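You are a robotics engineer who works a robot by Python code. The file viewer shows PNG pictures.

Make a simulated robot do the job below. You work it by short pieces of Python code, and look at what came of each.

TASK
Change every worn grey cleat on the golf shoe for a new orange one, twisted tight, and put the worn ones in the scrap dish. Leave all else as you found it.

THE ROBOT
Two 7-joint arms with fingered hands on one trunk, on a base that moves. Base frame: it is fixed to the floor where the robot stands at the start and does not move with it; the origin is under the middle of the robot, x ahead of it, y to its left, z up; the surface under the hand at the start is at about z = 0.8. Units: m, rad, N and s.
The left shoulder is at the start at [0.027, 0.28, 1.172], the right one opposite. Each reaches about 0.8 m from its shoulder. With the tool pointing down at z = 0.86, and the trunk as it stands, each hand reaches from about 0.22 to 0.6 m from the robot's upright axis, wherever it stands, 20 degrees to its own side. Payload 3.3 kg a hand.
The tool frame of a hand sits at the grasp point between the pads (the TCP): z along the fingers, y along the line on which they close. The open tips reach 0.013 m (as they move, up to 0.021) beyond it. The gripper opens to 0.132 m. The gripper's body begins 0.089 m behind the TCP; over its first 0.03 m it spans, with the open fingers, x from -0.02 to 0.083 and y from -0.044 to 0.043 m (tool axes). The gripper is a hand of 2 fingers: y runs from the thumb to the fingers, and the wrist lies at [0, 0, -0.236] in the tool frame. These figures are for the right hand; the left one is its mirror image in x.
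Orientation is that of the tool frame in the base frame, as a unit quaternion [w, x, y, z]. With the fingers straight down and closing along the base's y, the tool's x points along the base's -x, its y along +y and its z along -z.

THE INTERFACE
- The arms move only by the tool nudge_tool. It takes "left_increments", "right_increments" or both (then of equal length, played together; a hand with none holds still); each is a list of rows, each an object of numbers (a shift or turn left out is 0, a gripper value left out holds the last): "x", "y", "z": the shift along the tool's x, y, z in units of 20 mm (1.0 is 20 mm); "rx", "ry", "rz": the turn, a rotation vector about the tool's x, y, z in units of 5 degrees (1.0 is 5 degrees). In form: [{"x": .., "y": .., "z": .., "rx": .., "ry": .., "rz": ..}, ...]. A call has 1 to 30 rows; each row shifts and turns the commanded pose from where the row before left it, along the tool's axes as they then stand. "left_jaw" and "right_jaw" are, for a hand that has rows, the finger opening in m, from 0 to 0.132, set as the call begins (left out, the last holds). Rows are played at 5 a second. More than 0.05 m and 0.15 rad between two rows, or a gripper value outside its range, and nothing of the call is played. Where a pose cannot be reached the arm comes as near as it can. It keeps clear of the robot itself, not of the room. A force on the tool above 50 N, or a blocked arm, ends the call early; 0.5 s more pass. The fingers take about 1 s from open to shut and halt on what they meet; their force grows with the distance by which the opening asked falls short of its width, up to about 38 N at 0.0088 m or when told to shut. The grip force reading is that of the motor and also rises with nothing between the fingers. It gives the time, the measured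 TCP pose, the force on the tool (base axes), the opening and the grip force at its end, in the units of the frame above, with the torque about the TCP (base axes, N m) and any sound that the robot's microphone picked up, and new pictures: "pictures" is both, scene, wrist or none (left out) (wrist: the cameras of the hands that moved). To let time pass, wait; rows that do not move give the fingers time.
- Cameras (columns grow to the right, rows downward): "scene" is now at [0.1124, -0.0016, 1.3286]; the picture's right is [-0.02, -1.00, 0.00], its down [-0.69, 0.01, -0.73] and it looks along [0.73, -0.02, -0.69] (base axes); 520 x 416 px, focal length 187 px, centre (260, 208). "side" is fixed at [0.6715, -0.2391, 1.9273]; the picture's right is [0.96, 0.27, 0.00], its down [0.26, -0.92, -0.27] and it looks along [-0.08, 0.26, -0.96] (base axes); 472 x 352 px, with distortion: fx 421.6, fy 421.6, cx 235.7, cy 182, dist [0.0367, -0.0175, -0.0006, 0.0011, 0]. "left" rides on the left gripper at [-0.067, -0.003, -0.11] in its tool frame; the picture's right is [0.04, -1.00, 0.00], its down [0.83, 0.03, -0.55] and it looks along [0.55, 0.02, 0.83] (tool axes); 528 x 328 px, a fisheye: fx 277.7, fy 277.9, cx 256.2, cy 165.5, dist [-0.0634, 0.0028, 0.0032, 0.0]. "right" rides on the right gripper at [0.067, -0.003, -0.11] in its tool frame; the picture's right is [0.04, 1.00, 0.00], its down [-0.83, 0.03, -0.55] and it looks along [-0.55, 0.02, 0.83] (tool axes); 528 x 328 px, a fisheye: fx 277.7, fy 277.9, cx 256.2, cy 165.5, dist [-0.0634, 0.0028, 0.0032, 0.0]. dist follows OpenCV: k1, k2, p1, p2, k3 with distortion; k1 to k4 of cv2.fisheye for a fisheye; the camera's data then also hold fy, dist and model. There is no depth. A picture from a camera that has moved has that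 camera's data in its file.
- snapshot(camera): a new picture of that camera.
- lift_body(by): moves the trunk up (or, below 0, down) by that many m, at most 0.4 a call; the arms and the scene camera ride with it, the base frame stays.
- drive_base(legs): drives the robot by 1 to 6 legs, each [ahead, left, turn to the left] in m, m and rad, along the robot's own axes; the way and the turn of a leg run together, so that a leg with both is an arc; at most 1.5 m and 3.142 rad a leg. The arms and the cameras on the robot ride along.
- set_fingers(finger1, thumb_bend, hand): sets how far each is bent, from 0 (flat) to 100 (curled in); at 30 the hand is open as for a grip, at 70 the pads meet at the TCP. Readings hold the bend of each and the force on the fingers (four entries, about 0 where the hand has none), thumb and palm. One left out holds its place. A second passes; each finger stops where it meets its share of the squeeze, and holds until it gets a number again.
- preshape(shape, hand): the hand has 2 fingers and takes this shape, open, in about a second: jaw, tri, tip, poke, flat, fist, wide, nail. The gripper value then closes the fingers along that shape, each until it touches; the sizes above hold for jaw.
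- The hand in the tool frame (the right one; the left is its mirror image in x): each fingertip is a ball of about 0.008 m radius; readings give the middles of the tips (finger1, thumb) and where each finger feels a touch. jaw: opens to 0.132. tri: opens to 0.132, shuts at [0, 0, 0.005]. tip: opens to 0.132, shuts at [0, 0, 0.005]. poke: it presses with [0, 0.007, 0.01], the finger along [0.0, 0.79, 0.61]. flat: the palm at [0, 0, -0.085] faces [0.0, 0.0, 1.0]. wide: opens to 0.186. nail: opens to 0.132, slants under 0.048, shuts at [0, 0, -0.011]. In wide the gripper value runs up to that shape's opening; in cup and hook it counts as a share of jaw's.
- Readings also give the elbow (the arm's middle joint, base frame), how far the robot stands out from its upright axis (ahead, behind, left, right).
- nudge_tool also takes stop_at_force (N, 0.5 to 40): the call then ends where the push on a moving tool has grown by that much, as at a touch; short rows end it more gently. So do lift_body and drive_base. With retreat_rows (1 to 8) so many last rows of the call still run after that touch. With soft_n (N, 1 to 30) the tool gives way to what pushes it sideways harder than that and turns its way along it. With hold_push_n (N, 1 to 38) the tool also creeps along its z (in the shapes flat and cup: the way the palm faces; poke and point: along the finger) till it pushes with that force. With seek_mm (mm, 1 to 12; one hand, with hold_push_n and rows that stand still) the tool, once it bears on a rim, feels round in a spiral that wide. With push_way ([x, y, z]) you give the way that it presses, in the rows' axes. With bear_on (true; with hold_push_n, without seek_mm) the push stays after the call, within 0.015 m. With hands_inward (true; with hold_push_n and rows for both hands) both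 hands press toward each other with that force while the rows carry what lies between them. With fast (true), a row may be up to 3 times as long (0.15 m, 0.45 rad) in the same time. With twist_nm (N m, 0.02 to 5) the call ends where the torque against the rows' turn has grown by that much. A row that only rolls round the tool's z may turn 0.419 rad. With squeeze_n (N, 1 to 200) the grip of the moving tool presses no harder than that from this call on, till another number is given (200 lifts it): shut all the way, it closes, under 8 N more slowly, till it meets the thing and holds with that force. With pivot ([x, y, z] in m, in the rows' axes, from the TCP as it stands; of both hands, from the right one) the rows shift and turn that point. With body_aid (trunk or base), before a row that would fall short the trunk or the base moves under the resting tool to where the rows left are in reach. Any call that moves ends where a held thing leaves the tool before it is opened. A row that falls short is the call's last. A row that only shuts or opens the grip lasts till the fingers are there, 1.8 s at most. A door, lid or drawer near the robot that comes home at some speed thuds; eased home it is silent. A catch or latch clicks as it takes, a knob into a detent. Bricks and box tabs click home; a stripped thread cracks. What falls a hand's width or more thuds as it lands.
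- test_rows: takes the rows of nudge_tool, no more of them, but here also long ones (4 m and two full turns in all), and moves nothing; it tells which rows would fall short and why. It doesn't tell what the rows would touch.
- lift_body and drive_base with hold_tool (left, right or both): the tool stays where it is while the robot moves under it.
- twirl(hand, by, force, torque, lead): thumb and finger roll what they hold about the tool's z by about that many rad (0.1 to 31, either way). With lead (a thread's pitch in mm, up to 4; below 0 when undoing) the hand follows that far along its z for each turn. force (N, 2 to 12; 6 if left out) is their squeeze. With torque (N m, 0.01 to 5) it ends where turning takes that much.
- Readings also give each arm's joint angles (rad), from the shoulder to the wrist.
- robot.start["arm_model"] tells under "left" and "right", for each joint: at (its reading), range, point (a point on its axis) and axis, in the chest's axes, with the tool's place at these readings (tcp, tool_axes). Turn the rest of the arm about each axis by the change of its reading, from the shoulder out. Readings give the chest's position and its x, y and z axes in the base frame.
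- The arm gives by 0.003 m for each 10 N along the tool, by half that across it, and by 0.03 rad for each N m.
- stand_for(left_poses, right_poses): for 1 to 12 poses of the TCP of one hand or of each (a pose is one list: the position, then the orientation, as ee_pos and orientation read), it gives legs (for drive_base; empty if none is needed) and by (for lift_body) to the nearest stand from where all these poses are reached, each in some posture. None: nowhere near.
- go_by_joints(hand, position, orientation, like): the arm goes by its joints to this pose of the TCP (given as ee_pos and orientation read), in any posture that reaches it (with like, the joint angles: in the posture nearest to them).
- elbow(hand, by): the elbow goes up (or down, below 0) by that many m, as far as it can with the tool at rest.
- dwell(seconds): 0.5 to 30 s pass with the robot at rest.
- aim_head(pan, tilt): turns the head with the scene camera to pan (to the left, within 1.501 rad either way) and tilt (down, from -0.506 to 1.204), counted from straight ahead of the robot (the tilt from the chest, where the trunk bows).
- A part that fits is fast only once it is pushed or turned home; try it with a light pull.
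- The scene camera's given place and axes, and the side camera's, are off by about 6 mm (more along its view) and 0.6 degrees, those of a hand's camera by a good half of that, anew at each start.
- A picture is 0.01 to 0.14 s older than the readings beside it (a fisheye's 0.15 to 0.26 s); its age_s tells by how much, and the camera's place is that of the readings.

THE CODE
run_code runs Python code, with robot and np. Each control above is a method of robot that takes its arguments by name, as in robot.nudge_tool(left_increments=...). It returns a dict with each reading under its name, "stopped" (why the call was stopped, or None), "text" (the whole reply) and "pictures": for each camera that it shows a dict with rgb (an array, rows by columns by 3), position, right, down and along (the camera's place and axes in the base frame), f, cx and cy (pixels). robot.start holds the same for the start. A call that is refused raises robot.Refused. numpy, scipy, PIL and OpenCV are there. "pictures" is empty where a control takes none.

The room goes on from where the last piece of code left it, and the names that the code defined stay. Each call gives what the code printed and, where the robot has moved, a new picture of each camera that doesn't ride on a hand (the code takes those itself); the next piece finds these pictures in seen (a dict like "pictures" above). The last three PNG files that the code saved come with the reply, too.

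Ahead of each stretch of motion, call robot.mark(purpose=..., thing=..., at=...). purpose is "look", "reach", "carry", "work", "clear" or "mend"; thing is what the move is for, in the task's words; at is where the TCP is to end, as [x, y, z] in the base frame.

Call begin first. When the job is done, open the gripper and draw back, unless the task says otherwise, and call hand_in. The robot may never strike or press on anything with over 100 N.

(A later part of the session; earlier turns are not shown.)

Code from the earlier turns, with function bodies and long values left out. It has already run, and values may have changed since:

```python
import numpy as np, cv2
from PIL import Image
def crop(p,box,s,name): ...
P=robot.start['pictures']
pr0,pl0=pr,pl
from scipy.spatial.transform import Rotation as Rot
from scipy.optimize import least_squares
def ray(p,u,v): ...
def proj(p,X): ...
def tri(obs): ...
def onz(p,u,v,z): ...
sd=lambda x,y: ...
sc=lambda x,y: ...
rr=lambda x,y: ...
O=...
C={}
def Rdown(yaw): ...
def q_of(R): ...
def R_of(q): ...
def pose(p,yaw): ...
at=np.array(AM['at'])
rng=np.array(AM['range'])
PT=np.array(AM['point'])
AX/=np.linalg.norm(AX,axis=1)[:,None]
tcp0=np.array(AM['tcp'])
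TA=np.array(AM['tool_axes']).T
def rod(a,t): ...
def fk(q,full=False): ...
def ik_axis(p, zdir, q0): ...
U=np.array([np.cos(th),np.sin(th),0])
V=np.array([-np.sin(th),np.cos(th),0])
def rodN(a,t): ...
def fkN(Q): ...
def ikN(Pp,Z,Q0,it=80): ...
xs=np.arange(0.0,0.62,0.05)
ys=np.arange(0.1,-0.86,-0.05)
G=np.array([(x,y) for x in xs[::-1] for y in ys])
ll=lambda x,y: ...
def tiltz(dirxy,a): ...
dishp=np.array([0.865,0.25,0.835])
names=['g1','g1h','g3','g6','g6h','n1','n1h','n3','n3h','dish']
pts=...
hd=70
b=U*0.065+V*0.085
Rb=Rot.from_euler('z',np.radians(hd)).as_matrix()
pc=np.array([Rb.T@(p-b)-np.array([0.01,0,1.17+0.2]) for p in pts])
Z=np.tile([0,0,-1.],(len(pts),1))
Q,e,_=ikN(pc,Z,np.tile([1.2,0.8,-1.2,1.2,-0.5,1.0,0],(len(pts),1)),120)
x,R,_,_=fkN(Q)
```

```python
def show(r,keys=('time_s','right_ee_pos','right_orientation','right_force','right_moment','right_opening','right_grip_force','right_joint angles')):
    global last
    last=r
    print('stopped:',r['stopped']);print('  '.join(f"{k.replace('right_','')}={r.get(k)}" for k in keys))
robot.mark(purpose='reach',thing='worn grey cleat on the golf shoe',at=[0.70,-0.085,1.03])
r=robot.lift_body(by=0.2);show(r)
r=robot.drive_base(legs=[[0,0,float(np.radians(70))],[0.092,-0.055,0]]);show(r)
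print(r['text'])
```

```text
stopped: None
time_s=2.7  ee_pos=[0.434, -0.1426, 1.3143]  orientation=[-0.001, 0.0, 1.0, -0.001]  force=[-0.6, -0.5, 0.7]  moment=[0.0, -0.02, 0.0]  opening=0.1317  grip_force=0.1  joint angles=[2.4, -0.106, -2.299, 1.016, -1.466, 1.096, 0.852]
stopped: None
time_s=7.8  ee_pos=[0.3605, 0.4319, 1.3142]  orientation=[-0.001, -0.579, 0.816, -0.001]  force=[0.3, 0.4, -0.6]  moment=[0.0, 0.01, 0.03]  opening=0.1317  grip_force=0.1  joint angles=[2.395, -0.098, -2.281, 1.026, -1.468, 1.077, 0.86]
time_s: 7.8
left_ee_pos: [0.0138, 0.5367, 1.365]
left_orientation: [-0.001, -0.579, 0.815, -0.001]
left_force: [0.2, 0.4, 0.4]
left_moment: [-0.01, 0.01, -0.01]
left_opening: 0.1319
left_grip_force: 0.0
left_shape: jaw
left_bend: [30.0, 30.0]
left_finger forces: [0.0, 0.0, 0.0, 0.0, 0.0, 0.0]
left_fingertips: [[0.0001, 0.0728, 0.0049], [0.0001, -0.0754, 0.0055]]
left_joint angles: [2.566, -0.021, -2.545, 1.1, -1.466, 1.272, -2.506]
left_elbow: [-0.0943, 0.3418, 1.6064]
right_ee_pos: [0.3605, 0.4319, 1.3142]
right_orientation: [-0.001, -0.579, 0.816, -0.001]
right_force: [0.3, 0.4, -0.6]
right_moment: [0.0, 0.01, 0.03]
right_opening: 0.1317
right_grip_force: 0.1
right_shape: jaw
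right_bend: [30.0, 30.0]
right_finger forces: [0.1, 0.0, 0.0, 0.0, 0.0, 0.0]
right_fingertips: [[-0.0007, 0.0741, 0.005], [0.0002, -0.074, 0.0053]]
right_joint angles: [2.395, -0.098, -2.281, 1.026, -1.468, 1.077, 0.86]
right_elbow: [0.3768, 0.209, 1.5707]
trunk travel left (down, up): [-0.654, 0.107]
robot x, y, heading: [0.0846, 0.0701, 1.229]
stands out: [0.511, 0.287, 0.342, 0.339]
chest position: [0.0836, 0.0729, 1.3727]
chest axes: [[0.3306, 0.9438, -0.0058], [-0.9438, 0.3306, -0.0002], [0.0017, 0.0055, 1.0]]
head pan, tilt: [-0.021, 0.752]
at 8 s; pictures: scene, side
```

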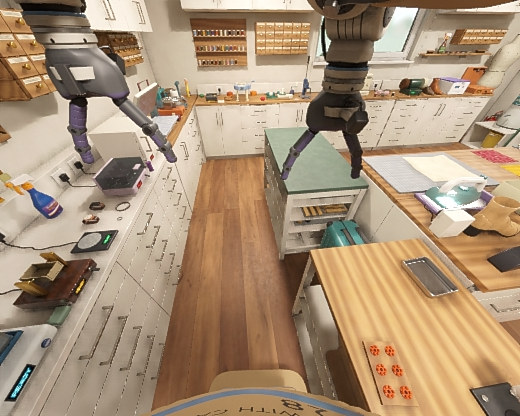

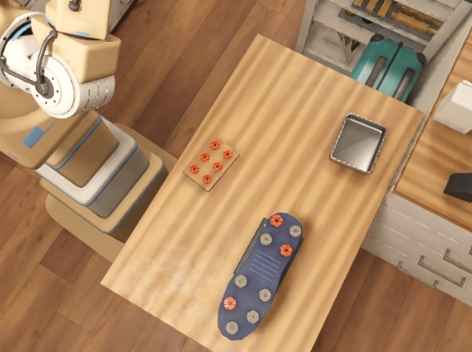

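```python
from scipy.interpolate import CubicSpline
from scipy.spatial.transform import Slerp, RotationSpline
def cur(r=None):
    r=r or last
    return np.array(r['right_ee_pos']),R_of(r['right_orientation'])
def yaw_of(R):
    tx=R.as_matrix()[:,0];return float(np.arctan2(-tx[1],-tx[0]))
def rows_from(poses):
    rows=[]
    for (p0,R0),(p1,R1) in zip(poses[:-1],poses[1:]):
        d=R0.inv().apply(p1-p0)/0.02;w=np.degrees((R0.inv()*R1).as_rotvec())/5
        rows.append(dict(x=float(d[0]),y=float(d[1]),z=float(d[2]),rx=float(w[0]),ry=float(w[1]),rz=float(w[2])))
    return rows
def path(wps,start=None,step=0.04,astep=0.135,ease=True):
    """smooth path through waypoints [(p,R)]"""
    W=[start or cur()]+[(np.array(p,float),R) for p,R in wps]
    seg=[max(np.linalg.norm(b[0]-a[0])/step,(a[1].inv()*b[1]).magnitude()/astep,1e-3) for a,b in zip(W[:-1],W[1:])]
    t=np.r_[0,np.cumsum(seg)]
    from scipy.interpolate import PchipInterpolator
    Pp=np.array([w[0] for w in W])
    f=PchipInterpolator(t,Pp) if len(W)>2 else (lambda s:Pp[0]+(Pp[1]-Pp[0])*np.asarray(s)[:,None]/t[-1])
    S=Slerp(t,Rot.concatenate([w[1] for w in W]))
    s=np.linspace(0,t[-1],800);pp=f(s);RR=S(s)
    c=np.maximum(np.linalg.norm(np.diff(pp,axis=0),axis=1)/step,(RR[:-1].inv()*RR[1:]).magnitude()/astep)
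    c=np.r_[0,np.cumsum(c+1e-9)];L=c[-1]
    n=int(np.ceil(L))+(1 if ease and L>1 else 0)
    w=np.ones(n)
    if ease and n>=3: w[0]=0.6;w[-1]=0.4
    cs=np.r_[0,np.cumsum(w)]/w.sum()*L
    ss=np.clip(np.interp(cs,c,s),0,t[-1]);pp=f(ss);RR=S(ss)
    return rows_from([(pp[i],RR[i]) for i in range(len(ss))])
D=np.radians
r=robot.aim_head(pan=-1.45,tilt=0.85);show(r)
ps1=r['pictures']['scene']
rows=path([([0.55,0.33,1.13],Rdown(D(62))),([0.685,0.12,1.085],Rdown(D(45))),([0.70,-0.085,1.075],Rdown(D(31)))])
print(len(rows));print(robot.test_rows(right_increments=rows)['text'])
```

```text
stopped: None
time_s=9.8  ee_pos=[0.3603, 0.4321, 1.314]  orientation=[0.0, -0.579, 0.816, -0.002]  force=[-0.7, 0.9, 0.2]  moment=[0.01, 0.04, 0.01]  opening=0.1317  grip_force=0.1  joint angles=[2.395, -0.099, -2.285, 1.023, -1.466, 1.08, 0.86]
20
right hand would fall short: row 14, 15, 16, 17, 18, 19, 20 (row 14: joint 3, 5 at its end (1 is at the shoulder); short by 0.03 m and 0.035 rad; another posture of the arm reaches the last pose; with body_aid the robot looks for a place from which the rows are in reach)
right fingertips at the last pose, as now bent (base frame): [[0.661, -0.024, 1.069], [0.738, -0.151, 1.068]]
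at 10 s; pictures: scene, side
```

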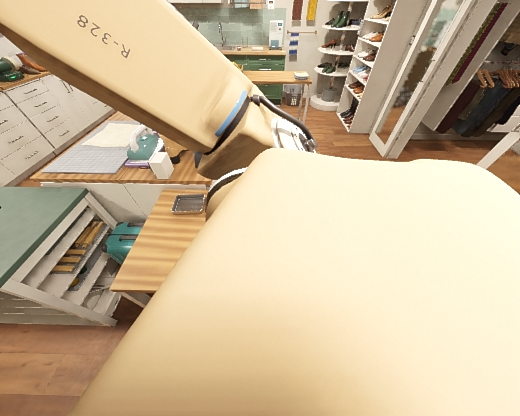

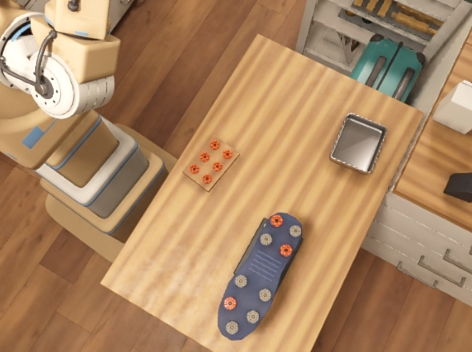

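```python
def chest(r=None):
    r=r or last
    return np.array(r['chest position']),np.array(r['chest axes']).T
def fk_base(q,r=None):
    cp,cR=chest(r);x,R=fk(np.array(q));return cp+cR@x,Rot.from_matrix(cR@R)
print(fk_base(last['right_joint angles'])[0],last['right_ee_pos'])
def ik_base(p,R,q0=[0.5,1.9,-1.5,1.5,-0.5,0.3,0]):
    cp,cR=chest();pc=cR.T@(np.array(p)-cp);Rc=cR.T@R.as_matrix()
    Q,e,_=ikN(pc[None],Rc[:,2][None],np.array([q0],float)*[1,1,1,1,1,1,0],150)
    q=Q[0];_,R0=fk(q);q[6]=Rot.from_matrix(R0.T@Rc).as_rotvec()[2]
    return q,e[0]
tgt=np.array([0.69,-0.085,1.085])
q,e=ik_base(tgt,Rdown(D(31)));print(q.round(2),e)
q0=np.array(last['right_joint angles'])
for s in np.linspace(0,1,9):
    p,R=fk_base(q0+(q-q0)*s);print(p.round(3),R.as_matrix()[:,2].round(2))
for via in [[([0.60,0.33,1.02],62),([0.72,0.12,1.02],45)],[([0.62,0.35,1.15],62),([0.78,0.12,1.09],45)]]:
    rows=path([(p,Rdown(D(a))) for p,a in via]+[(tgt,Rdown(D(31)))])
    print(len(rows),robot.test_rows(right_increments=rows)['text'])
```

```text
[0.3586794  0.42685191 1.31767612] [0.3603, 0.4321, 1.314]
[ 0.57  2.29 -1.39  1.98 -0.74  0.3   0.58] 1.3108573182089559e-05
[0.359 0.427 1.318] [ 0.  0. -1.]
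[0.396 0.411 1.237] [-0.25 -0.1  -0.96]
[0.427 0.378 1.159] [-0.46 -0.13 -0.88]
[0.458 0.331 1.09 ] [-0.6  -0.07 -0.79]
[0.494 0.267 1.035] [-0.66  0.04 -0.75]
[0.538 0.188 0.999] [-0.61  0.15 -0.78]
[0.588 0.094 0.991] [-0.47  0.2  -0.86]
[ 0.641 -0.003  1.019] [-0.25  0.15 -0.96]
[ 0.69  -0.085  1.085] [-0.  0. -1.]
23 every row is in reach
right fingertips at the last pose, as now bent (base frame): [[0.651, -0.024, 1.079], [0.727, -0.151, 1.078]]
23 right hand would fall short: row 17, 18, 19, 20, 21, 22, 23 (row 17: joint 3, 5 at its end (1 is at the shoulder); short by 0.02 m and 0.017 rad; another posture of the arm reaches the last pose; with body_aid the robot looks for a place from which the rows are in reach)
right fingertips at the last pose, as now bent (base frame): [[0.651, -0.024, 1.079], [0.727, -0.151, 1.079]]
at 10 s; pictures: scene, side
```

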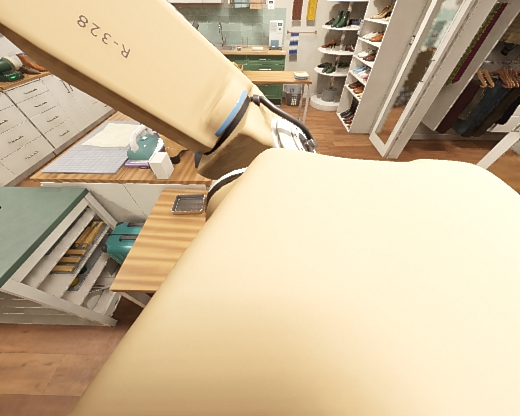

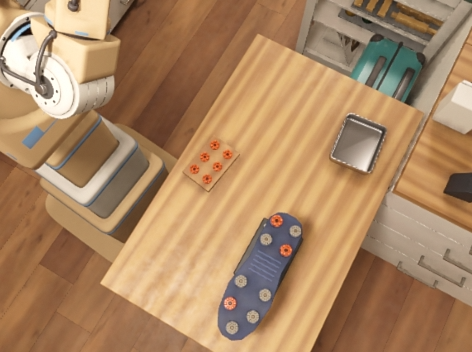

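```python
PICS={}
def nudge(rows,pic=True,name=None,**kw):
    r=robot.nudge_tool(right_increments=rows,pictures='none',**kw);show(r)
    if pic: snap(name)
    return r
def snap(name=None):
    global pic
    pic=robot.snapshot(camera='right')['pictures']['right']
    pic['tcp']=cur()
    if name: PICS[name]=pic
    return pic
robot.mark(purpose='reach',thing='worn grey cleat on the golf shoe',at=[0.70,-0.085,1.06])
rows=path([([0.60,0.33,1.03],Rdown(D(62))),([0.71,0.12,1.03],Rdown(D(45))),([0.69,-0.085,1.06],Rdown(D(31)))])
t=robot.test_rows(right_increments=rows)['text'];print(len(rows),t)
if 'every row' in t:
    k=len(rows)-6
    nudge(rows[:k],name='in1',right_jaw=0.05);crop(pic,(0,0,528,328),2.5,'a.png')
    nudge(rows[k:],name='in2');crop(pic,(0,0,528,328),2.5,'b.png')
    print(last['text'])
```

```text
23 every row is in reach
right fingertips at the last pose, as now bent (base frame): [[0.651, -0.024, 1.054], [0.727, -0.151, 1.053]]
stopped: None
time_s=13.6  ee_pos=[0.712, 0.1186, 1.0271]  orientation=[-0.001, -0.386, 0.923, 0.005]  force=[0.1, -0.9, -0.3]  moment=[0.0, 0.01, 0.03]  opening=0.05  grip_force=0.1  joint angles=[2.026, 1.546, -2.185, 1.663, -1.4, -0.002, 0.557]
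stopped: None
time_s=15.9  ee_pos=[0.6909, -0.0888, 1.059]  orientation=[-0.001, -0.267, 0.964, 0.001]  force=[0.3, 0.2, 0.1]  moment=[0.01, 0.02, 0.04]  opening=0.0502  grip_force=0.1  joint angles=[1.143, 2.204, -1.534, 1.922, -1.189, 0.129, 0.44]
time_s: 15.9
left_ee_pos: [0.0169, 0.5358, 1.3642]
left_orientation: [-0.002, -0.579, 0.815, 0.0]
left_force: [-0.5, 0.4, -0.5]
left_moment: [0.02, -0.03, 0.01]
left_opening: 0.1319
left_grip_force: 0.0
left_shape: jaw
left_bend: [30.0, 30.0]
left_finger forces: [0.0, 0.1, 0.0, 0.0, 0.1, 0.0]
left_fingertips: [[0.0001, 0.0728, 0.0049], [0.0001, -0.0754, 0.0055]]
left_joint angles: [2.557, -0.021, -2.553, 1.093, -1.457, 1.274, -2.506]
left_elbow: [-0.0953, 0.3429, 1.6026]
right_ee_pos: [0.6909, -0.0888, 1.059]
right_orientation: [-0.001, -0.267, 0.964, 0.001]
right_force: [0.3, 0.2, 0.1]
right_moment: [0.01, 0.02, 0.04]
right_opening: 0.0502
right_grip_force: 0.1
right_shape: jaw
right_bend: [55.0, 55.0]
right_finger forces: [0.0, 0.0, 0.0, 0.0, 0.0, 0.0]
right_fingertips: [[0.0002, 0.0327, 0.0057], [0.0006, -0.0325, 0.0039]]
right_joint angles: [1.143, 2.204, -1.534, 1.922, -1.189, 0.129, 0.44]
right_elbow: [0.5463, -0.22, 1.4365]
right joints allow a turn about the tool's z of: [2.618, -3.665]
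trunk travel left (down, up): [-0.654, 0.107]
robot x, y, heading: [0.0845, 0.07, 1.229]
stands out: [0.511, 0.287, 0.338, 0.686]
chest position: [0.0862, 0.0696, 1.3729]
chest axes: [[0.3306, 0.9438, -0.0035], [-0.9438, 0.3306, 0.0021], [0.0032, 0.0026, 1.0]]
head pan, tilt: [-1.449, 0.85]
at 16 s; pictures: scene, side, a.png, b.png
```

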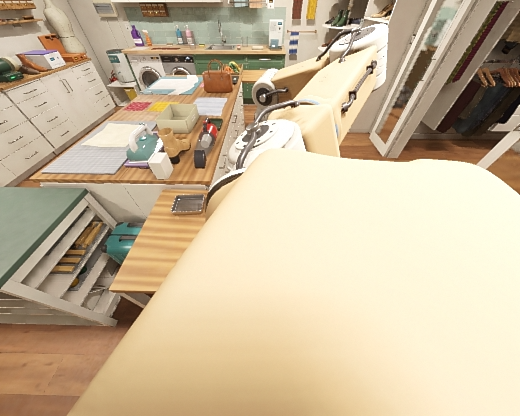

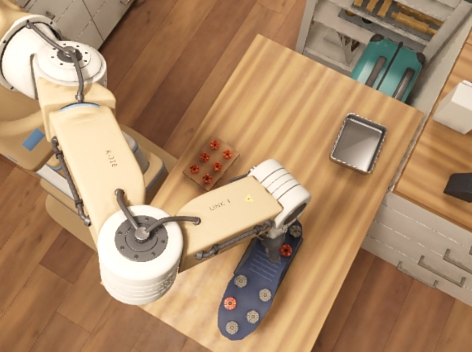

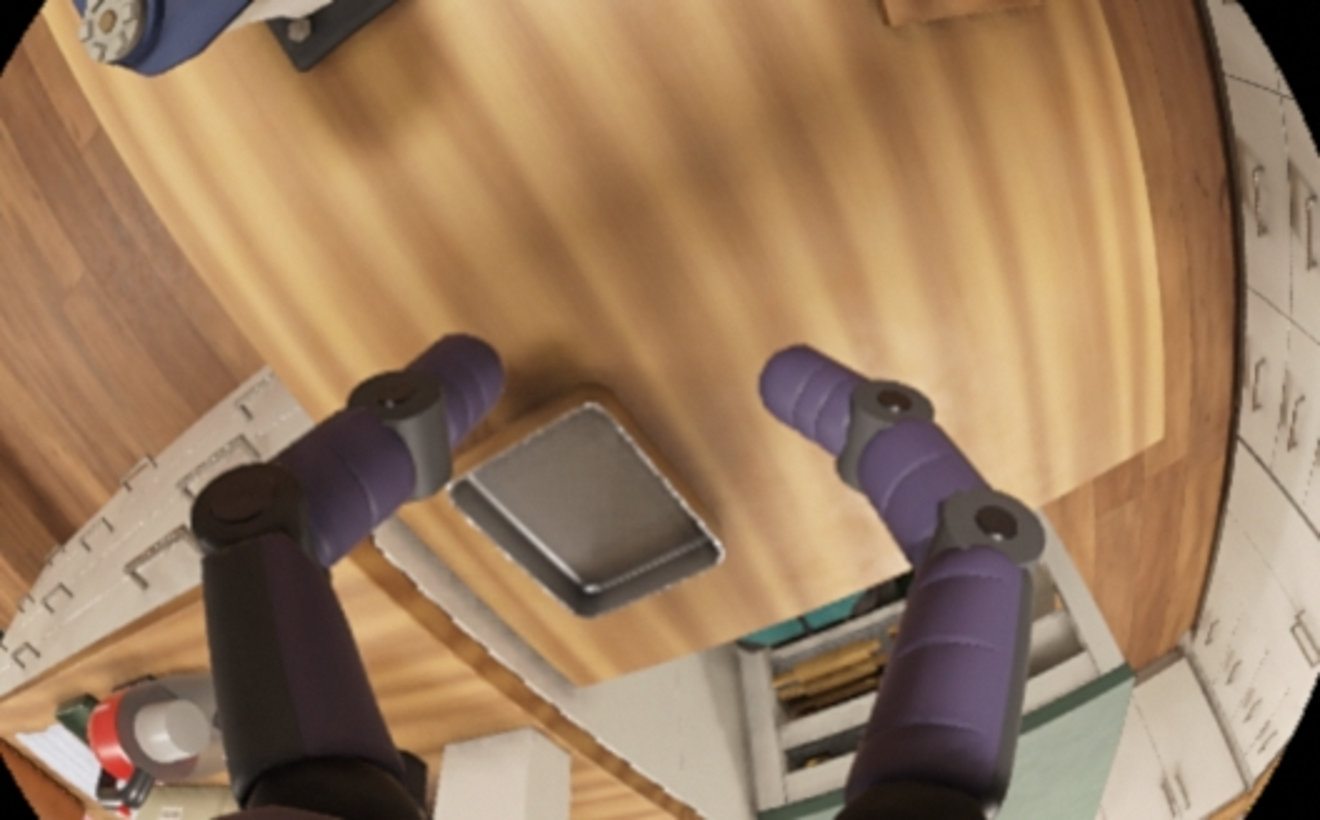

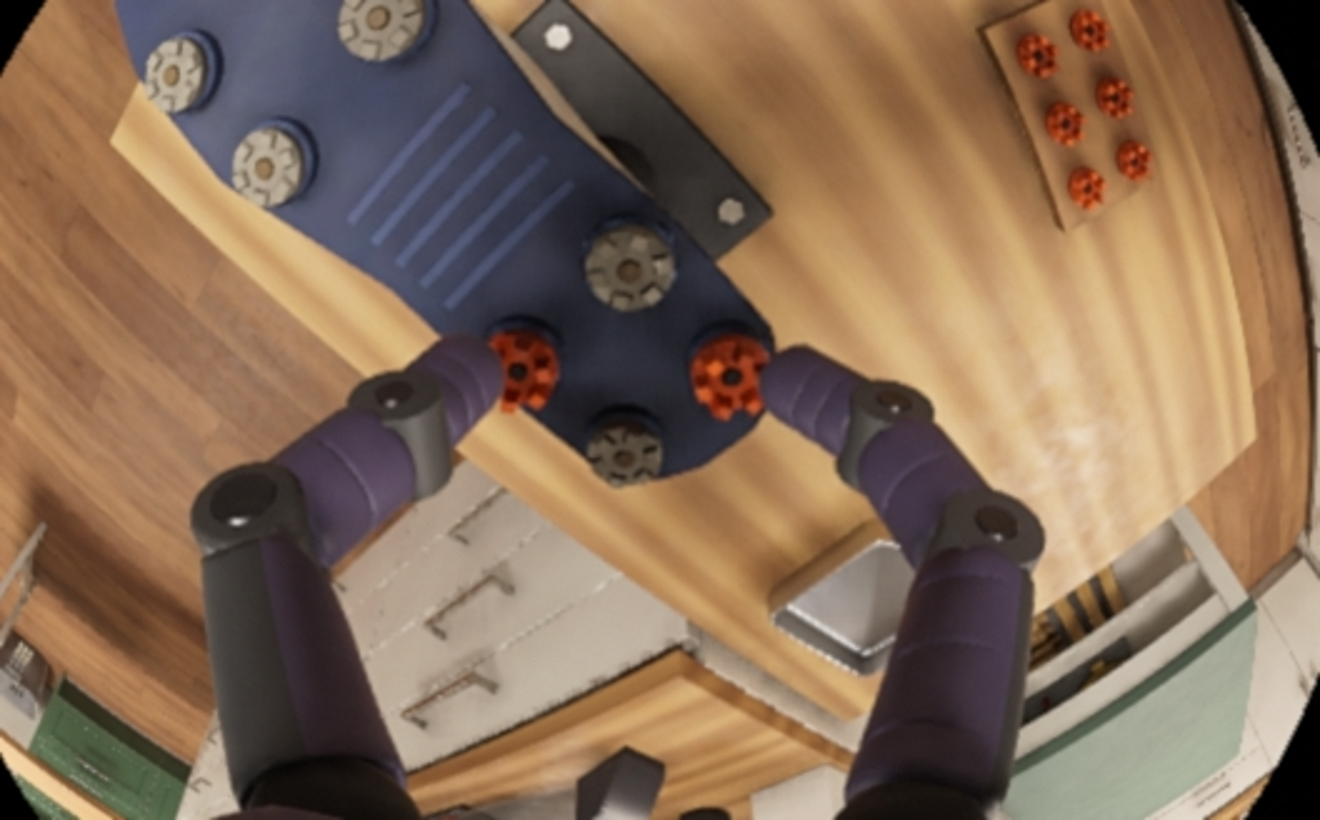

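```python
def grid(p,box,s,name,marks=None):
    im=np.array(Image.fromarray(p['rgb']).crop(box).resize(((box[2]-box[0])*s,(box[3]-box[1])*s),Image.BICUBIC))
    im=(255*(im/255.)**0.75).astype(np.uint8).copy()
    for u in range((box[0]+9)//10*10,box[2],10):
        x=int((u-box[0]+.5)*s);cv2.line(im,(x,0),(x,8),(255,255,255),1)
        if u%20==0: cv2.putText(im,str(u),(x-12,20),0,0.4,(255,255,255),1)
    for v in range((box[1]+9)//10*10,box[3],10):
        y=int((v-box[1]+.5)*s);cv2.line(im,(0,y),(8,y),(255,255,255),1)
        if v%20==0: cv2.putText(im,str(v),(10,y+4),0,0.4,(255,255,255),1)
    for m in (marks if marks is not None else []):
        cv2.circle(im,(int((m[0]-box[0]+.5)*s),int((m[1]-box[1]+.5)*s)),2,(0,255,0),-1)
    Image.fromarray(im).save(name)
i2=lambda x,y:(PICS['in2'],x/2.5-.5,y/2.5-.5)
i1=lambda x,y:(PICS['in1'],x/2.5-.5,y/2.5-.5)
add={'g2':[i2(629,271)],'g1':[i2(624,458),i1(106,22)],'o1':[i2(732,377)],'o2':[i2(518,372)],'g3':[i2(377,18)],'g4':[i2(264,169)],'g5':[i2(171,75)],
'n4':[i2(1037,55)],'n1':[i2(1090,30)],'n5':[i2(1064,123)],'n2':[i2(1115,97)],'n6':[i2(1086,188)],'n3':[i2(1134,160)]}
for k,a in add.items():
    X,e=tri([O[k][2]]+a);X2,e2=tri([O[k][0],O[k][2]]+a);print(k,X.round(4),e,X2.round(4),e2)
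p,R=cur();ft=[p+R.apply(f) for f in last['right_fingertips']]
m=proj(pic,ft);print(m)
grid(pic,(160,70,350,210),6,'a.png',m)
print(R.inv().apply(pic['position']-p),R.inv().apply(pic['right']),R.inv().apply(pic['down']),R.inv().apply(pic['along']))
R0=R_of(robot.start['right_orientation']);p0=np.array(robot.start['right_ee_pos'])
print(R0.inv().apply(pr0['position']-p0),R0.inv().apply(pr0['right']),R0.inv().apply(pr0['down']),R0.inv().apply(pr0['along']))
```

```text
g2 [ 0.7011 -0.0864  0.9755] [0.0021, 0.0021] [ 0.6991 -0.0872  0.9776] [0.0011, 0.0018, 0.0027]
g1 [ 0.7602 -0.0504  0.9758] [0.0026, 0.0022, 0.0021] [ 0.7591 -0.0507  0.9765] [0.0015, 0.0025, 0.0021, 0.0025]
o1 [ 0.7123 -0.039   0.978 ] [0.0014, 0.0014] [ 0.7108 -0.0401  0.9795] [0.0009, 0.0011, 0.0019]
o2 [ 0.7508 -0.0975  0.9745] [0.002, 0.002] [ 0.7481 -0.0984  0.9769] [0.0011, 0.0017, 0.0027]
g3 [ 0.6715 -0.1912  0.9735] [0.0008, 0.0008] [ 0.6697 -0.191   0.9751] [0.0015, 0.0006, 0.0018]
g4 [ 0.7325 -0.2062  0.9712] [0.0008, 0.0008] [ 0.7285 -0.2052  0.9748] [0.0015, 0.0011, 0.0023]
g5 [ 0.7167 -0.2567  0.9739] [0.0007, 0.0007] [ 0.7144 -0.2558  0.9758] [0.0013, 0.0007, 0.0017]
n4 [0.5075 0.0547 0.8189] [0.001, 0.001] [0.5068 0.0534 0.8205] [0.0017, 0.0006, 0.002]
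n1 [0.4659 0.071  0.8209] [0.0013, 0.0013] [0.4653 0.0705 0.8217] [0.0012, 0.0012, 0.0017]
n5 [0.525  0.0957 0.8195] [0.0008, 0.0008] [0.5242 0.0949 0.8207] [0.0014, 0.0008, 0.0015]
n2 [0.483  0.1124 0.8207] [0.0015, 0.0015] [0.4824 0.1116 0.8218] [0.0014, 0.0014, 0.002]
n6 [0.5423 0.1371 0.8191] [0.0011, 0.0011] [0.5412 0.1364 0.8204] [0.0019, 0.0014, 0.0017]
n3 [0.5002 0.1538 0.8202] [0.0011, 0.0011] [0.4994 0.1533 0.821 ] [0.0014, 0.0012, 0.0015]
[[319.29747433 148.51295413]
 [185.28835657 144.60400186]]
[ 0.06542566 -0.00103417 -0.11001183] [4.35167991e-02 9.99047891e-01 8.18843039e-04] [-0.83290239  0.03668904 -0.55217232] [-0.55167183  0.02334287  0.83369219]
[ 0.0647 -0.0015 -0.1112] [0.0396 0.9992 0.0012] [-0.8327  0.0337 -0.5527] [-0.5524  0.0209  0.8334]
at 16 s; pictures: a.png
```

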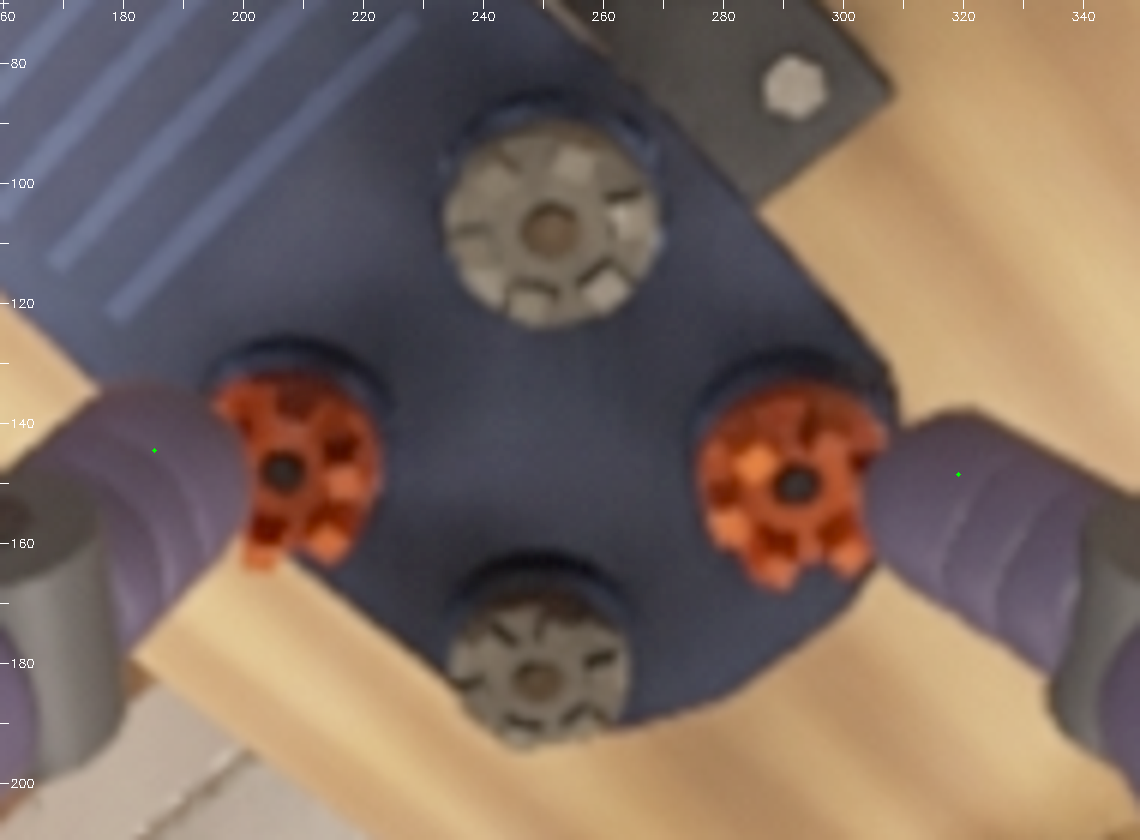

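```python
pr0['tcp']=(p0,R0)
PICS['s0']=pr0
def corr(p,c):
    q=dict(p);M=np.array([p['right'],p['down'],p['along']]).T
    u,_,vt=np.linalg.svd(M);M=u@vt
    q['position']=np.array(p['position'])+M@c[:3]
    M2=M@Rot.from_rotvec(c[3:6]).as_matrix();q['right'],q['down'],q['along']=M2.T
    return q
OBS=[]  # (feature, pic name, u, v)
for k,o in O.items(): OBS.append((k,'s0',o[2][1],o[2][2]))
for k,a in add.items():
    for o in a: OBS.append((k,'in2' if o[0] is PICS['in2'] else 'in1',o[1],o[2]))
OBS=[o for o in OBS if not(o[0]=='g1' and o[1]=='s0') and not (o[1]=='in2' and o[0] in('g1','g2','o1','o2'))]
OBS+=[('g2','in2',251.2,107.8),('g1','in2',249.3,182.6),('o1','in2',292.1,150.2),('o2','in2',206.4,148.2)]
SOBS=[(k,o[0][1],o[0][2]) for k,o in O.items()]
FT=[('in2',last['right_fingertips'][0],319.8,153.4),('in2',last['right_fingertips'][1],185.0,149.1)]
CAM=np.zeros(6)
def bundle(verbose=True):
    global CAM,SIDE
    keys=sorted({o[0] for o in OBS});pn=sorted({o[1] for o in OBS}|{f[0] for f in FT})
    def unpack(x): return x[:6],x[6:12],{k:x[12+3*i:15+3*i] for i,k in enumerate(keys)},{k:x[12+3*len(keys)+6*i:18+3*len(keys)+6*i] for i,k in enumerate(pn)}
    def res(x):
        c,s,X,dp=unpack(x);r=[c[:3]/0.003,c[3:]/0.005,s[:3]/0.006,s[3:]/0.01]
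        cp={n:corr(PICS[n],c+dp[n]) for n in pn};sp=corr(P['side'],s)
        for n in pn: r+=[dp[n][:3]/(0.0015 if n=='s0' else 0.0004),dp[n][3:]/0.0015]
        for n in pn:
            oo=[o for o in OBS if o[1]==n]
            if oo: r.append(((proj(cp[n],np.array([X[o[0]] for o in oo]))-np.array([o[2:4] for o in oo]))/0.6).ravel())
        oo=[o for o in SOBS if o[0] in X]
        r.append(((proj(sp,np.array([X[o[0]] for o in oo]))-np.array([o[1:3] for o in oo]))/0.5).ravel())
        for n,f,u,v in FT:
            p,R=PICS[n]['tcp'];r.append((proj(cp[n],p+R.apply(f))[0]-[u,v])/1.5)
        return np.concatenate(r)
    x0=np.r_[CAM,np.zeros(6),np.concatenate([C[k] for k in keys]),np.zeros(6*len(pn))]
    s=least_squares(res,x0,loss='soft_l1',x_scale=0.001,max_nfev=25)
    CAM,SIDE,X,dp=unpack(s.x);C.update(X)
    if verbose:
        print('cam',(CAM*1000).round(1),'side',(SIDE*1000).round(1),'rms',np.sqrt(np.mean(s.fun**2)).round(2),'ft',s.fun[-2*len(FT):].round(1))
        for k in keys: print(k,C[k].round(4))
bundle()
```

```text
cam [-0.1 -3.   0.3 -5.   2.6  2.5] side [-0.8 -1.   2.   0.5  2.6  0.7] rms 0.32 ft [-0.2 -0.4  0.1  0.2]
g1 [ 0.7579 -0.0496  0.9773]
g2 [ 0.6992 -0.0854  0.9761]
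g3 [ 0.6694 -0.1896  0.9747]
g4 [ 0.7282 -0.2038  0.9743]
g5 [ 0.7136 -0.2541  0.9752]
g6 [ 0.6772 -0.2874  0.9746]
n1 [0.4654 0.0727 0.8203]
n2 [0.4825 0.1141 0.8204]
n3 [0.4997 0.1557 0.8198]
n4 [0.507  0.0559 0.8189]
n5 [0.5244 0.0973 0.8192]
n6 [0.5416 0.139  0.8189]
o1 [ 0.7113 -0.0384  0.9774]
o2 [ 0.7484 -0.0968  0.9755]
o3 [ 0.6594 -0.2406  0.9772]
at 16 s; pictures: none, as the robot has not moved
```

```python
robot.mark(purpose='reach',thing='worn grey cleat on the golf shoe',at=[float(v) for v in C['g2']])
rows=path([([C['g2'][0],C['g2'][1],1.005],Rdown(D(-59)))],astep=0.145,ease=False)
t=robot.test_rows(right_increments=rows)['text'];print(len(rows),t)
nudge(rows,name='h2',right_jaw=0.044)
def cpic(p=None): return corr(p or pic,CAM)
m=proj(cpic(),np.array([C[k] for k in ['g1','g2','o1','o2','g3','g4']]));print(m.round(1))
crop(pic,(0,0,528,328),2.5,'a.png')
grid(pic,(170,70,340,200),7,'b.png',m)
```

```text
11 every row is in reach
right fingertips at the last pose, as now bent (base frame): [[0.726, -0.067, 1.0], [0.669, -0.101, 1.0]]
stopped: None
time_s=18.5  ee_pos=[0.6974, -0.0855, 1.003]  orientation=[-0.003, 0.491, 0.871, 0.002]  force=[0.2, -0.3, 0.0]  moment=[0.0, -0.01, -0.02]  opening=0.0441  grip_force=0.1  joint angles=[1.349, 2.121, -1.785, 1.815, -1.145, 0.021, 1.948]
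[[369.5 144.1]
 [254.7 138. ]
 [324.2  84.5]
 [309.1 188.5]
 [146.7 222.2]
 [206.3 260.5]]
at 19 s; pictures: scene, side, a.png, b.png
```

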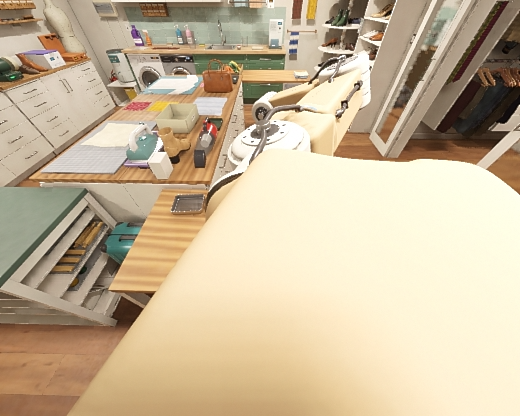

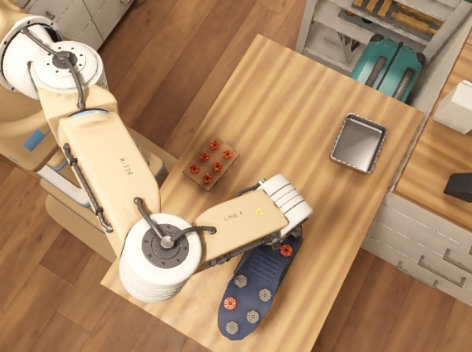

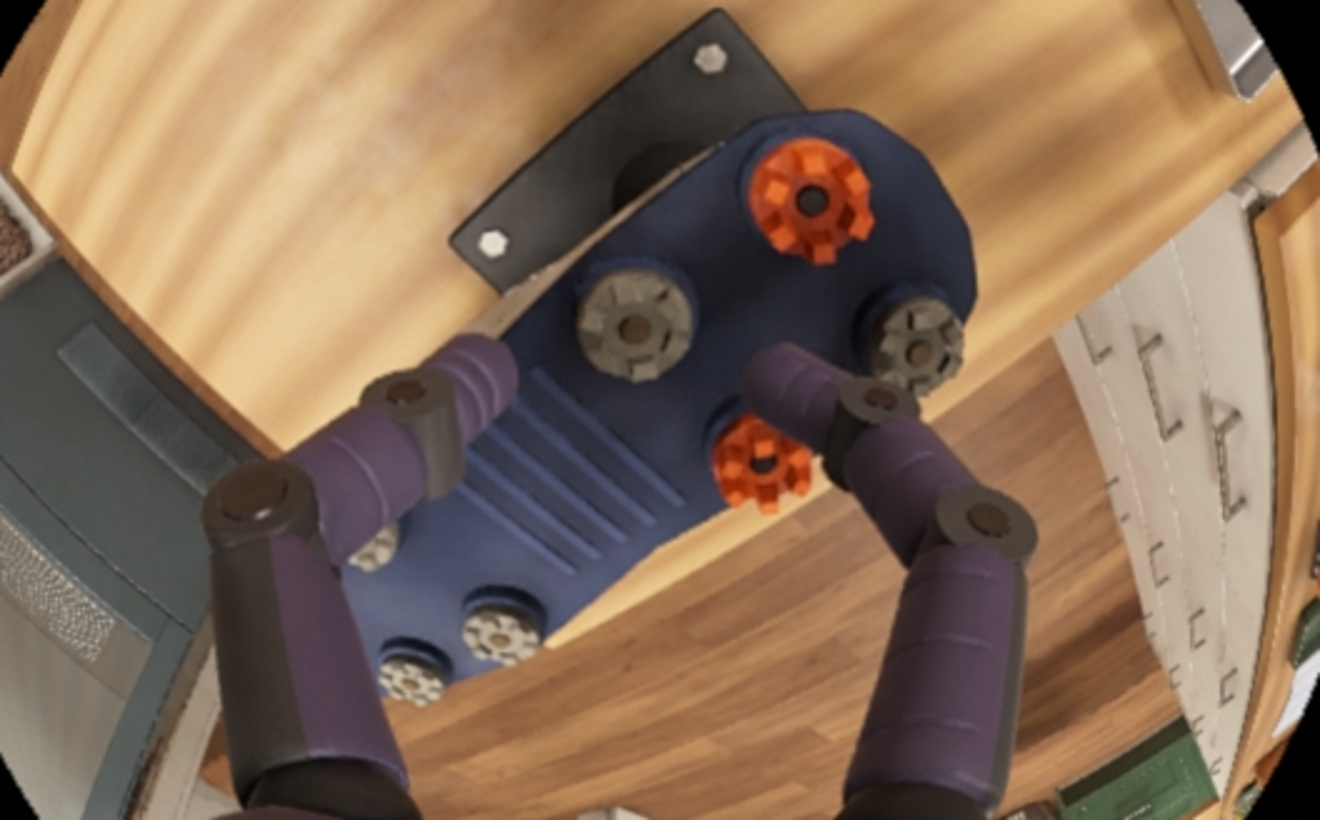

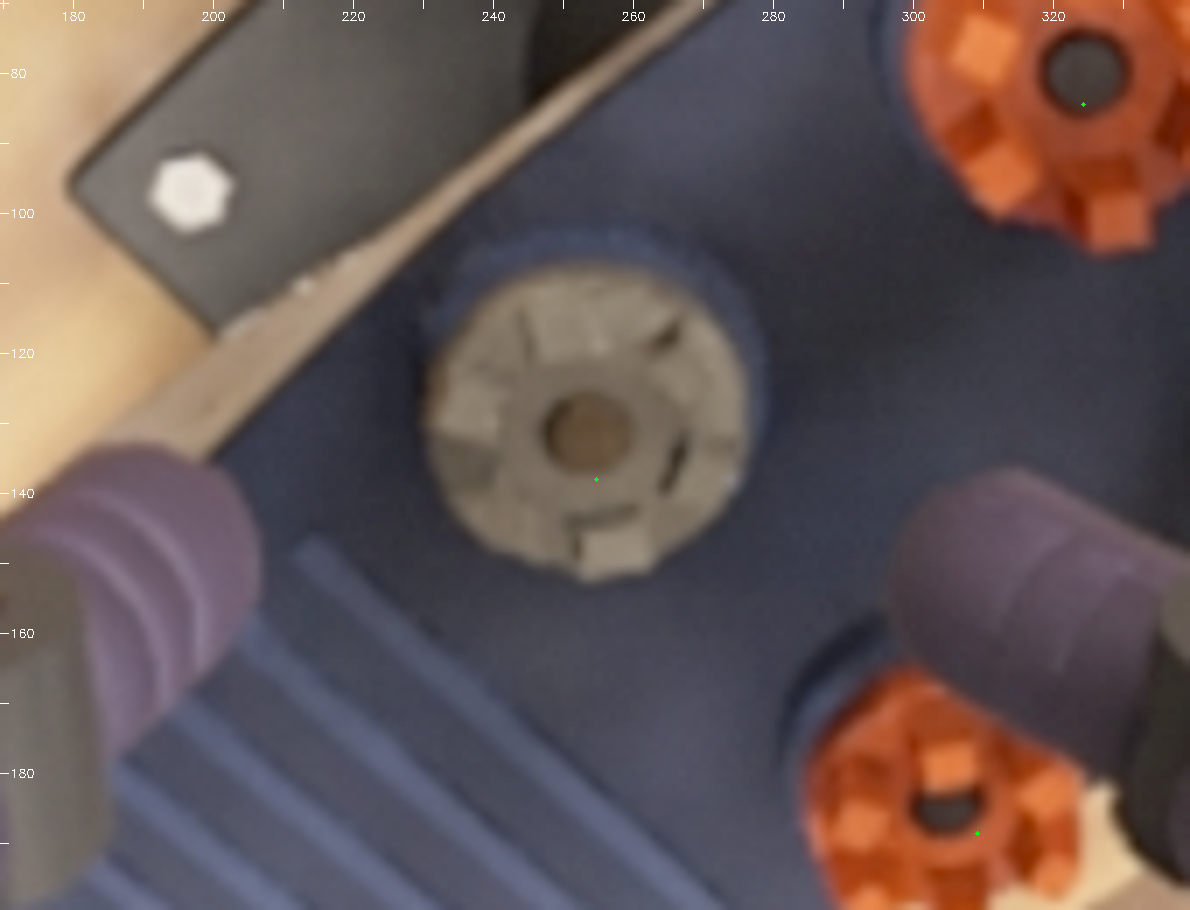

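```python
OBS+=[('g2','h2',253.6,131.4),('o1','h2',324.5,80.0),('o2','h2',304.9,184.2),('g1','h2',919/2.5-.5,353/2.5-.5),('g4','h2',501/2.5-.5,639/2.5-.5),('g5','h2',412/2.5-.5,684/2.5-.5)]
FT+=[('h2',last['right_fingertips'][0],313.0,153.0),('h2',last['right_fingertips'][1],190.3,149.3)]
bundle()
print(last['right_fingertips'])
def circ(p,c,r,z,n=24):
    a=np.linspace(0,2*np.pi,n,endpoint=False);return proj(p,np.c_[c[0]+r*np.cos(a),c[1]+r*np.sin(a),np.full(n,z)])
grid(pic,(165,225,245,295),12,'a.png')
grid(PICS['in1'],(20,0,100,50),12,'b.png')
grid(pr0,(170,220,250,290),12,'c.png')
```

```text
cam [-0.2 -2.8 -1.5 -7.7  8.9  5. ] side [ 0.7 -0.2  0.7  3.6  0.3  5. ] rms 1.01 ft [-1.8 -0.6 -0.4  0.4 -2.8  1.3 -0.4 -0.4]
g1 [ 0.7568 -0.0489  0.9788]
g2 [ 0.6985 -0.0842  0.9762]
g3 [ 0.6678 -0.1886  0.9759]
g4 [ 0.7254 -0.2027  0.976 ]
g5 [ 0.7112 -0.2528  0.9762]
g6 [ 0.675  -0.2861  0.9755]
n1 [0.4639 0.0747 0.8233]
n2 [0.4811 0.116  0.8235]
n3 [0.4982 0.1577 0.8232]
n4 [0.5055 0.0578 0.8218]
n5 [0.5229 0.0992 0.8223]
n6 [0.5401 0.1409 0.8223]
o1 [ 0.7111 -0.037   0.9786]
o2 [ 0.7463 -0.0962  0.9775]
o3 [ 0.6573 -0.2394  0.9783]
[[-0.0001, 0.0297, 0.005], [0.0006, -0.0303, 0.0052]]
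at 19 s; pictures: a.png, b.png, c.png
```

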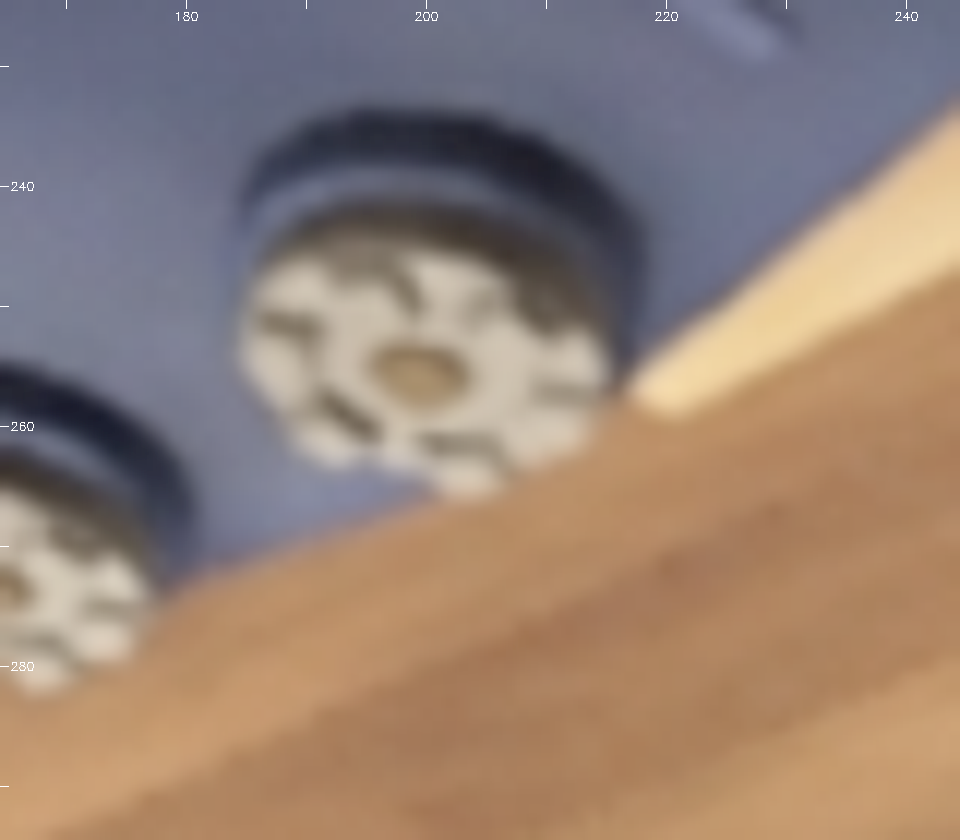

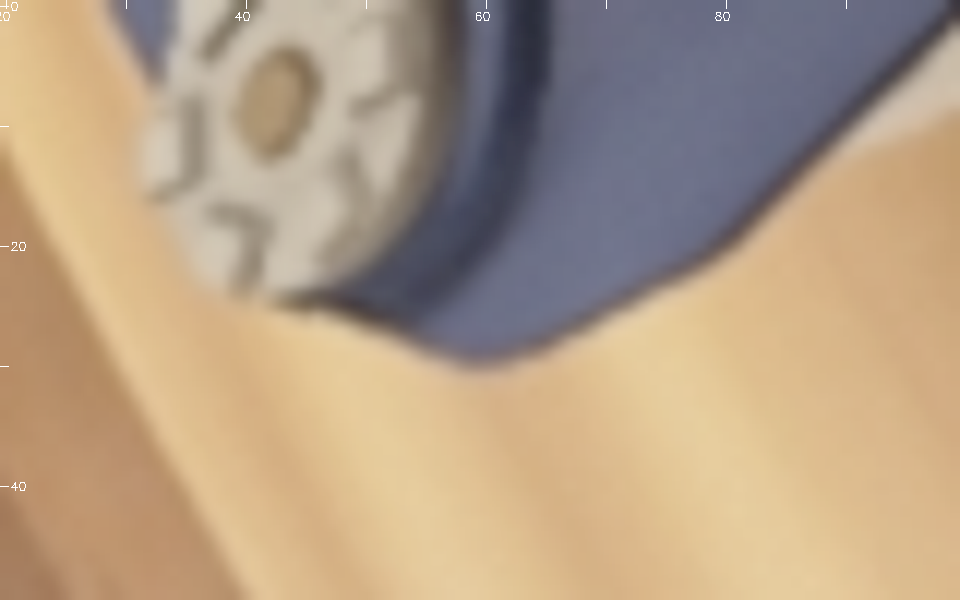

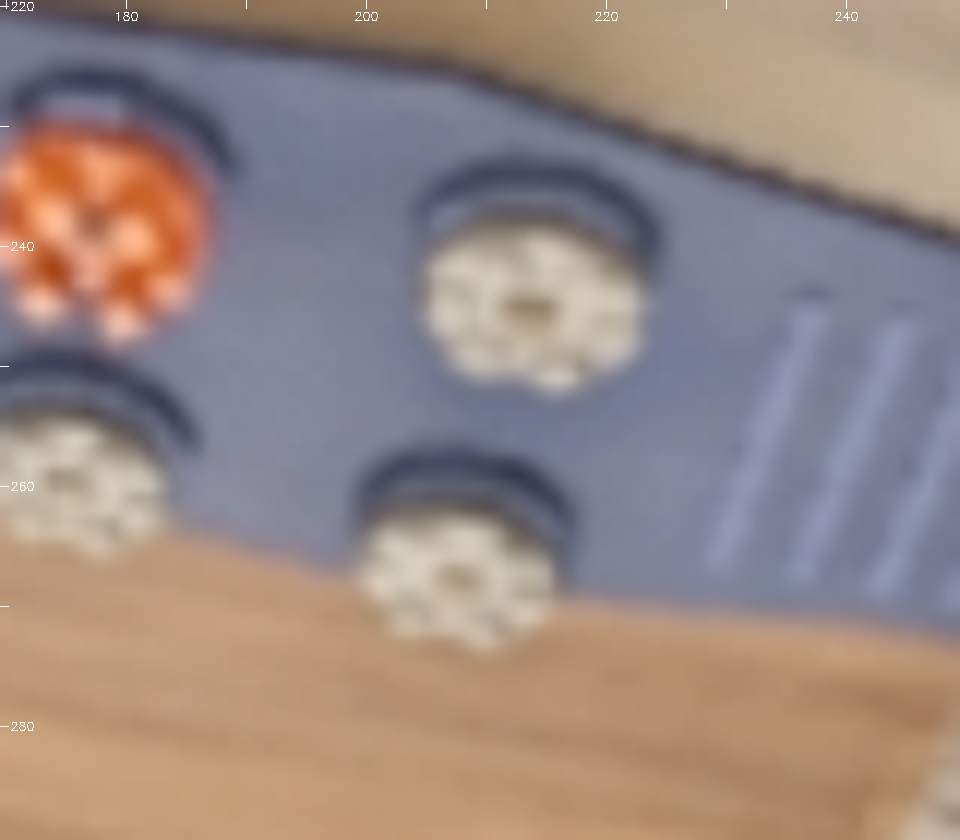

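```python
for n,p in PICS.items():
    t,R=p['tcp'];M=R.inv().as_matrix()@np.array([p['right'],p['down'],p['along']]).T
    print(n,R.inv().apply(p['position']-t).round(4),Rot.from_matrix(M).as_rotvec().round(4),p['age_s'])
def bundle(verbose=True,sp_=0.0005,sr_=0.002):
    global CAM,SIDE,RES,DP
    keys=sorted({o[0] for o in OBS});pn=sorted({o[1] for o in OBS}|{f[0] for f in FT})
    def unpack(x): return x[:6],x[6:12],{k:x[12+3*i:15+3*i] for i,k in enumerate(keys)},{k:x[12+3*len(keys)+6*i:18+3*len(keys)+6*i] for i,k in enumerate(pn)}
    def res(x):
        global RES
        c,s,X,dp=unpack(x);r=[c[:3]/0.003,c[3:]/0.005,s[:3]/0.008,s[3:]/0.012];RES={}
        cp={n:corr(PICS[n],c+dp[n]) for n in pn};sp=corr(P['side'],s)
        for n in pn: r+=[dp[n][:3]/(0.006 if n=='s0' else sp_),dp[n][3:]/(0.008 if n=='s0' else sr_)]
        for n in pn:
            oo=[o for o in OBS if o[1]==n]
            if oo:
                e=(proj(cp[n],np.array([X[o[0]] for o in oo]))-np.array([o[2:4] for o in oo]));RES[n]=dict(zip([o[0] for o in oo],e.round(1).tolist()));r.append((e/0.5).ravel())
        oo=[o for o in SOBS if o[0] in X]
        r.append(((proj(sp,np.array([X[o[0]] for o in oo]))-np.array([o[1:3] for o in oo]))/0.4).ravel())
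        for n,f,u,v in FT:
            p,R=PICS[n]['tcp'];r.append((proj(corr(PICS[n],c),p+R.apply(f))[0]-[u,v])/1.5)
        return np.concatenate(r)
    x0=np.r_[CAM,np.zeros(6),np.concatenate([C[k] for k in keys]),np.zeros(6*len(pn))]
    s=least_squares(res,x0,x_scale=0.001,max_nfev=25)
    CAM,SIDE,X,DP=unpack(s.x);C.update(X);res(s.x)
    if verbose:
        print('cam',(CAM*1000).round(1),'side',(SIDE*1000).round(1),'rms',np.sqrt(np.mean(s.fun**2)).round(2),'ft',s.fun[-2*len(FT):].round(1))
        for n in pn: print(n,(DP[n]*1000).round(1),RES.get(n))
        print({k:C[k].round(4).tolist() for k in keys})
bundle()
```

```text
in1 [ 0.0637 -0.0013 -0.1109] [-0.4651 -0.4504  1.4848] 0.221
in2 [ 0.0654 -0.001  -0.11  ] [-0.4648 -0.4462  1.4796] 0.191
s0 [ 0.0647 -0.0015 -0.1112] [-0.4644 -0.4482  1.4831] 0.189
h2 [ 0.0698 -0.0009 -0.1115] [-0.4664 -0.447   1.4835] 0.206
cam [ -0.1  -2.8  -1.1 -13.2   5.7   4.6] side [ 1.1  0.1  1.4  4.6  1.8 11.7] rms 0.86 ft [-1.5 -2.  -0.4 -1.2 -2.   2.4  0.   1.7]
h2 [ 0.8  0.5 -0.  -3.1  5.  -6.3] {'g2': [-0.3, 0.0], 'o1': [-0.5, -0.4], 'o2': [0.3, 0.1], 'g1': [-0.0, -0.3], 'g4': [0.9, 0.5], 'g5': [1.0, 0.7]}
in1 [ 0.1 -0.1 -0.1  0.4 -0.   0.5] {'g1': [0.0, -0.1]}
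in2 [ 0.4 -0.7 -0.2  0.8 -1.2  6.4] {'g3': [0.3, -0.1], 'g4': [0.4, -0.9], 'g5': [0.1, -0.8], 'n4': [0.1, -0.1], 'n1': [-0.1, 0.0], 'n5': [0.1, 0.1], 'n2': [-0.2, -0.1], 'n6': [0.1, -0.1], 'n3': [-0.1, 0.0], 'g2': [-0.1, 0.3], 'g1': [-0.4, 0.4], 'o1': [-0.2, 0.9], 'o2': [-0.0, -0.3]}
s0 [ 2.7 -1.  -0.3  6.3  1.3  4.5] {'o1': [-0.5, -0.2], 'g2': [0.4, -0.4], 'o2': [0.0, -0.0], 'g3': [-0.2, 0.3], 'g4': [0.0, 0.4], 'o3': [-0.0, -0.0], 'g5': [0.1, -0.2], 'g6': [-0.1, -0.0], 'n1': [0.2, 0.0], 'n2': [0.3, 0.1], 'n3': [0.0, 0.1], 'n4': [-0.2, -0.0], 'n5': [-0.2, -0.1], 'n6': [0.1, -0.0]}
{'g1': [0.7577, -0.0486, 0.9787], 'g2': [0.6994, -0.0836, 0.9759], 'g3': [0.6679, -0.1878, 0.9759], 'g4': [0.7254, -0.2021, 0.9762], 'g5': [0.7106, -0.2521, 0.9764], 'g6': [0.6744, -0.2853, 0.9755], 'n1': [0.4655, 0.0774, 0.8214], 'n2': [0.4829, 0.1187, 0.8218], 'n3': [0.5003, 0.1604, 0.8216], 'n4': [0.507, 0.0601, 0.8202], 'n5': [0.5248, 0.1016, 0.8208], 'n6': [0.5422, 0.1433, 0.8209], 'o1': [0.712, -0.0365, 0.9782], 'o2': [0.7472, -0.0959, 0.9772], 'o3': [0.657, -0.2385, 0.9782]}
at 19 s; pictures: none, as the robot has not moved
```

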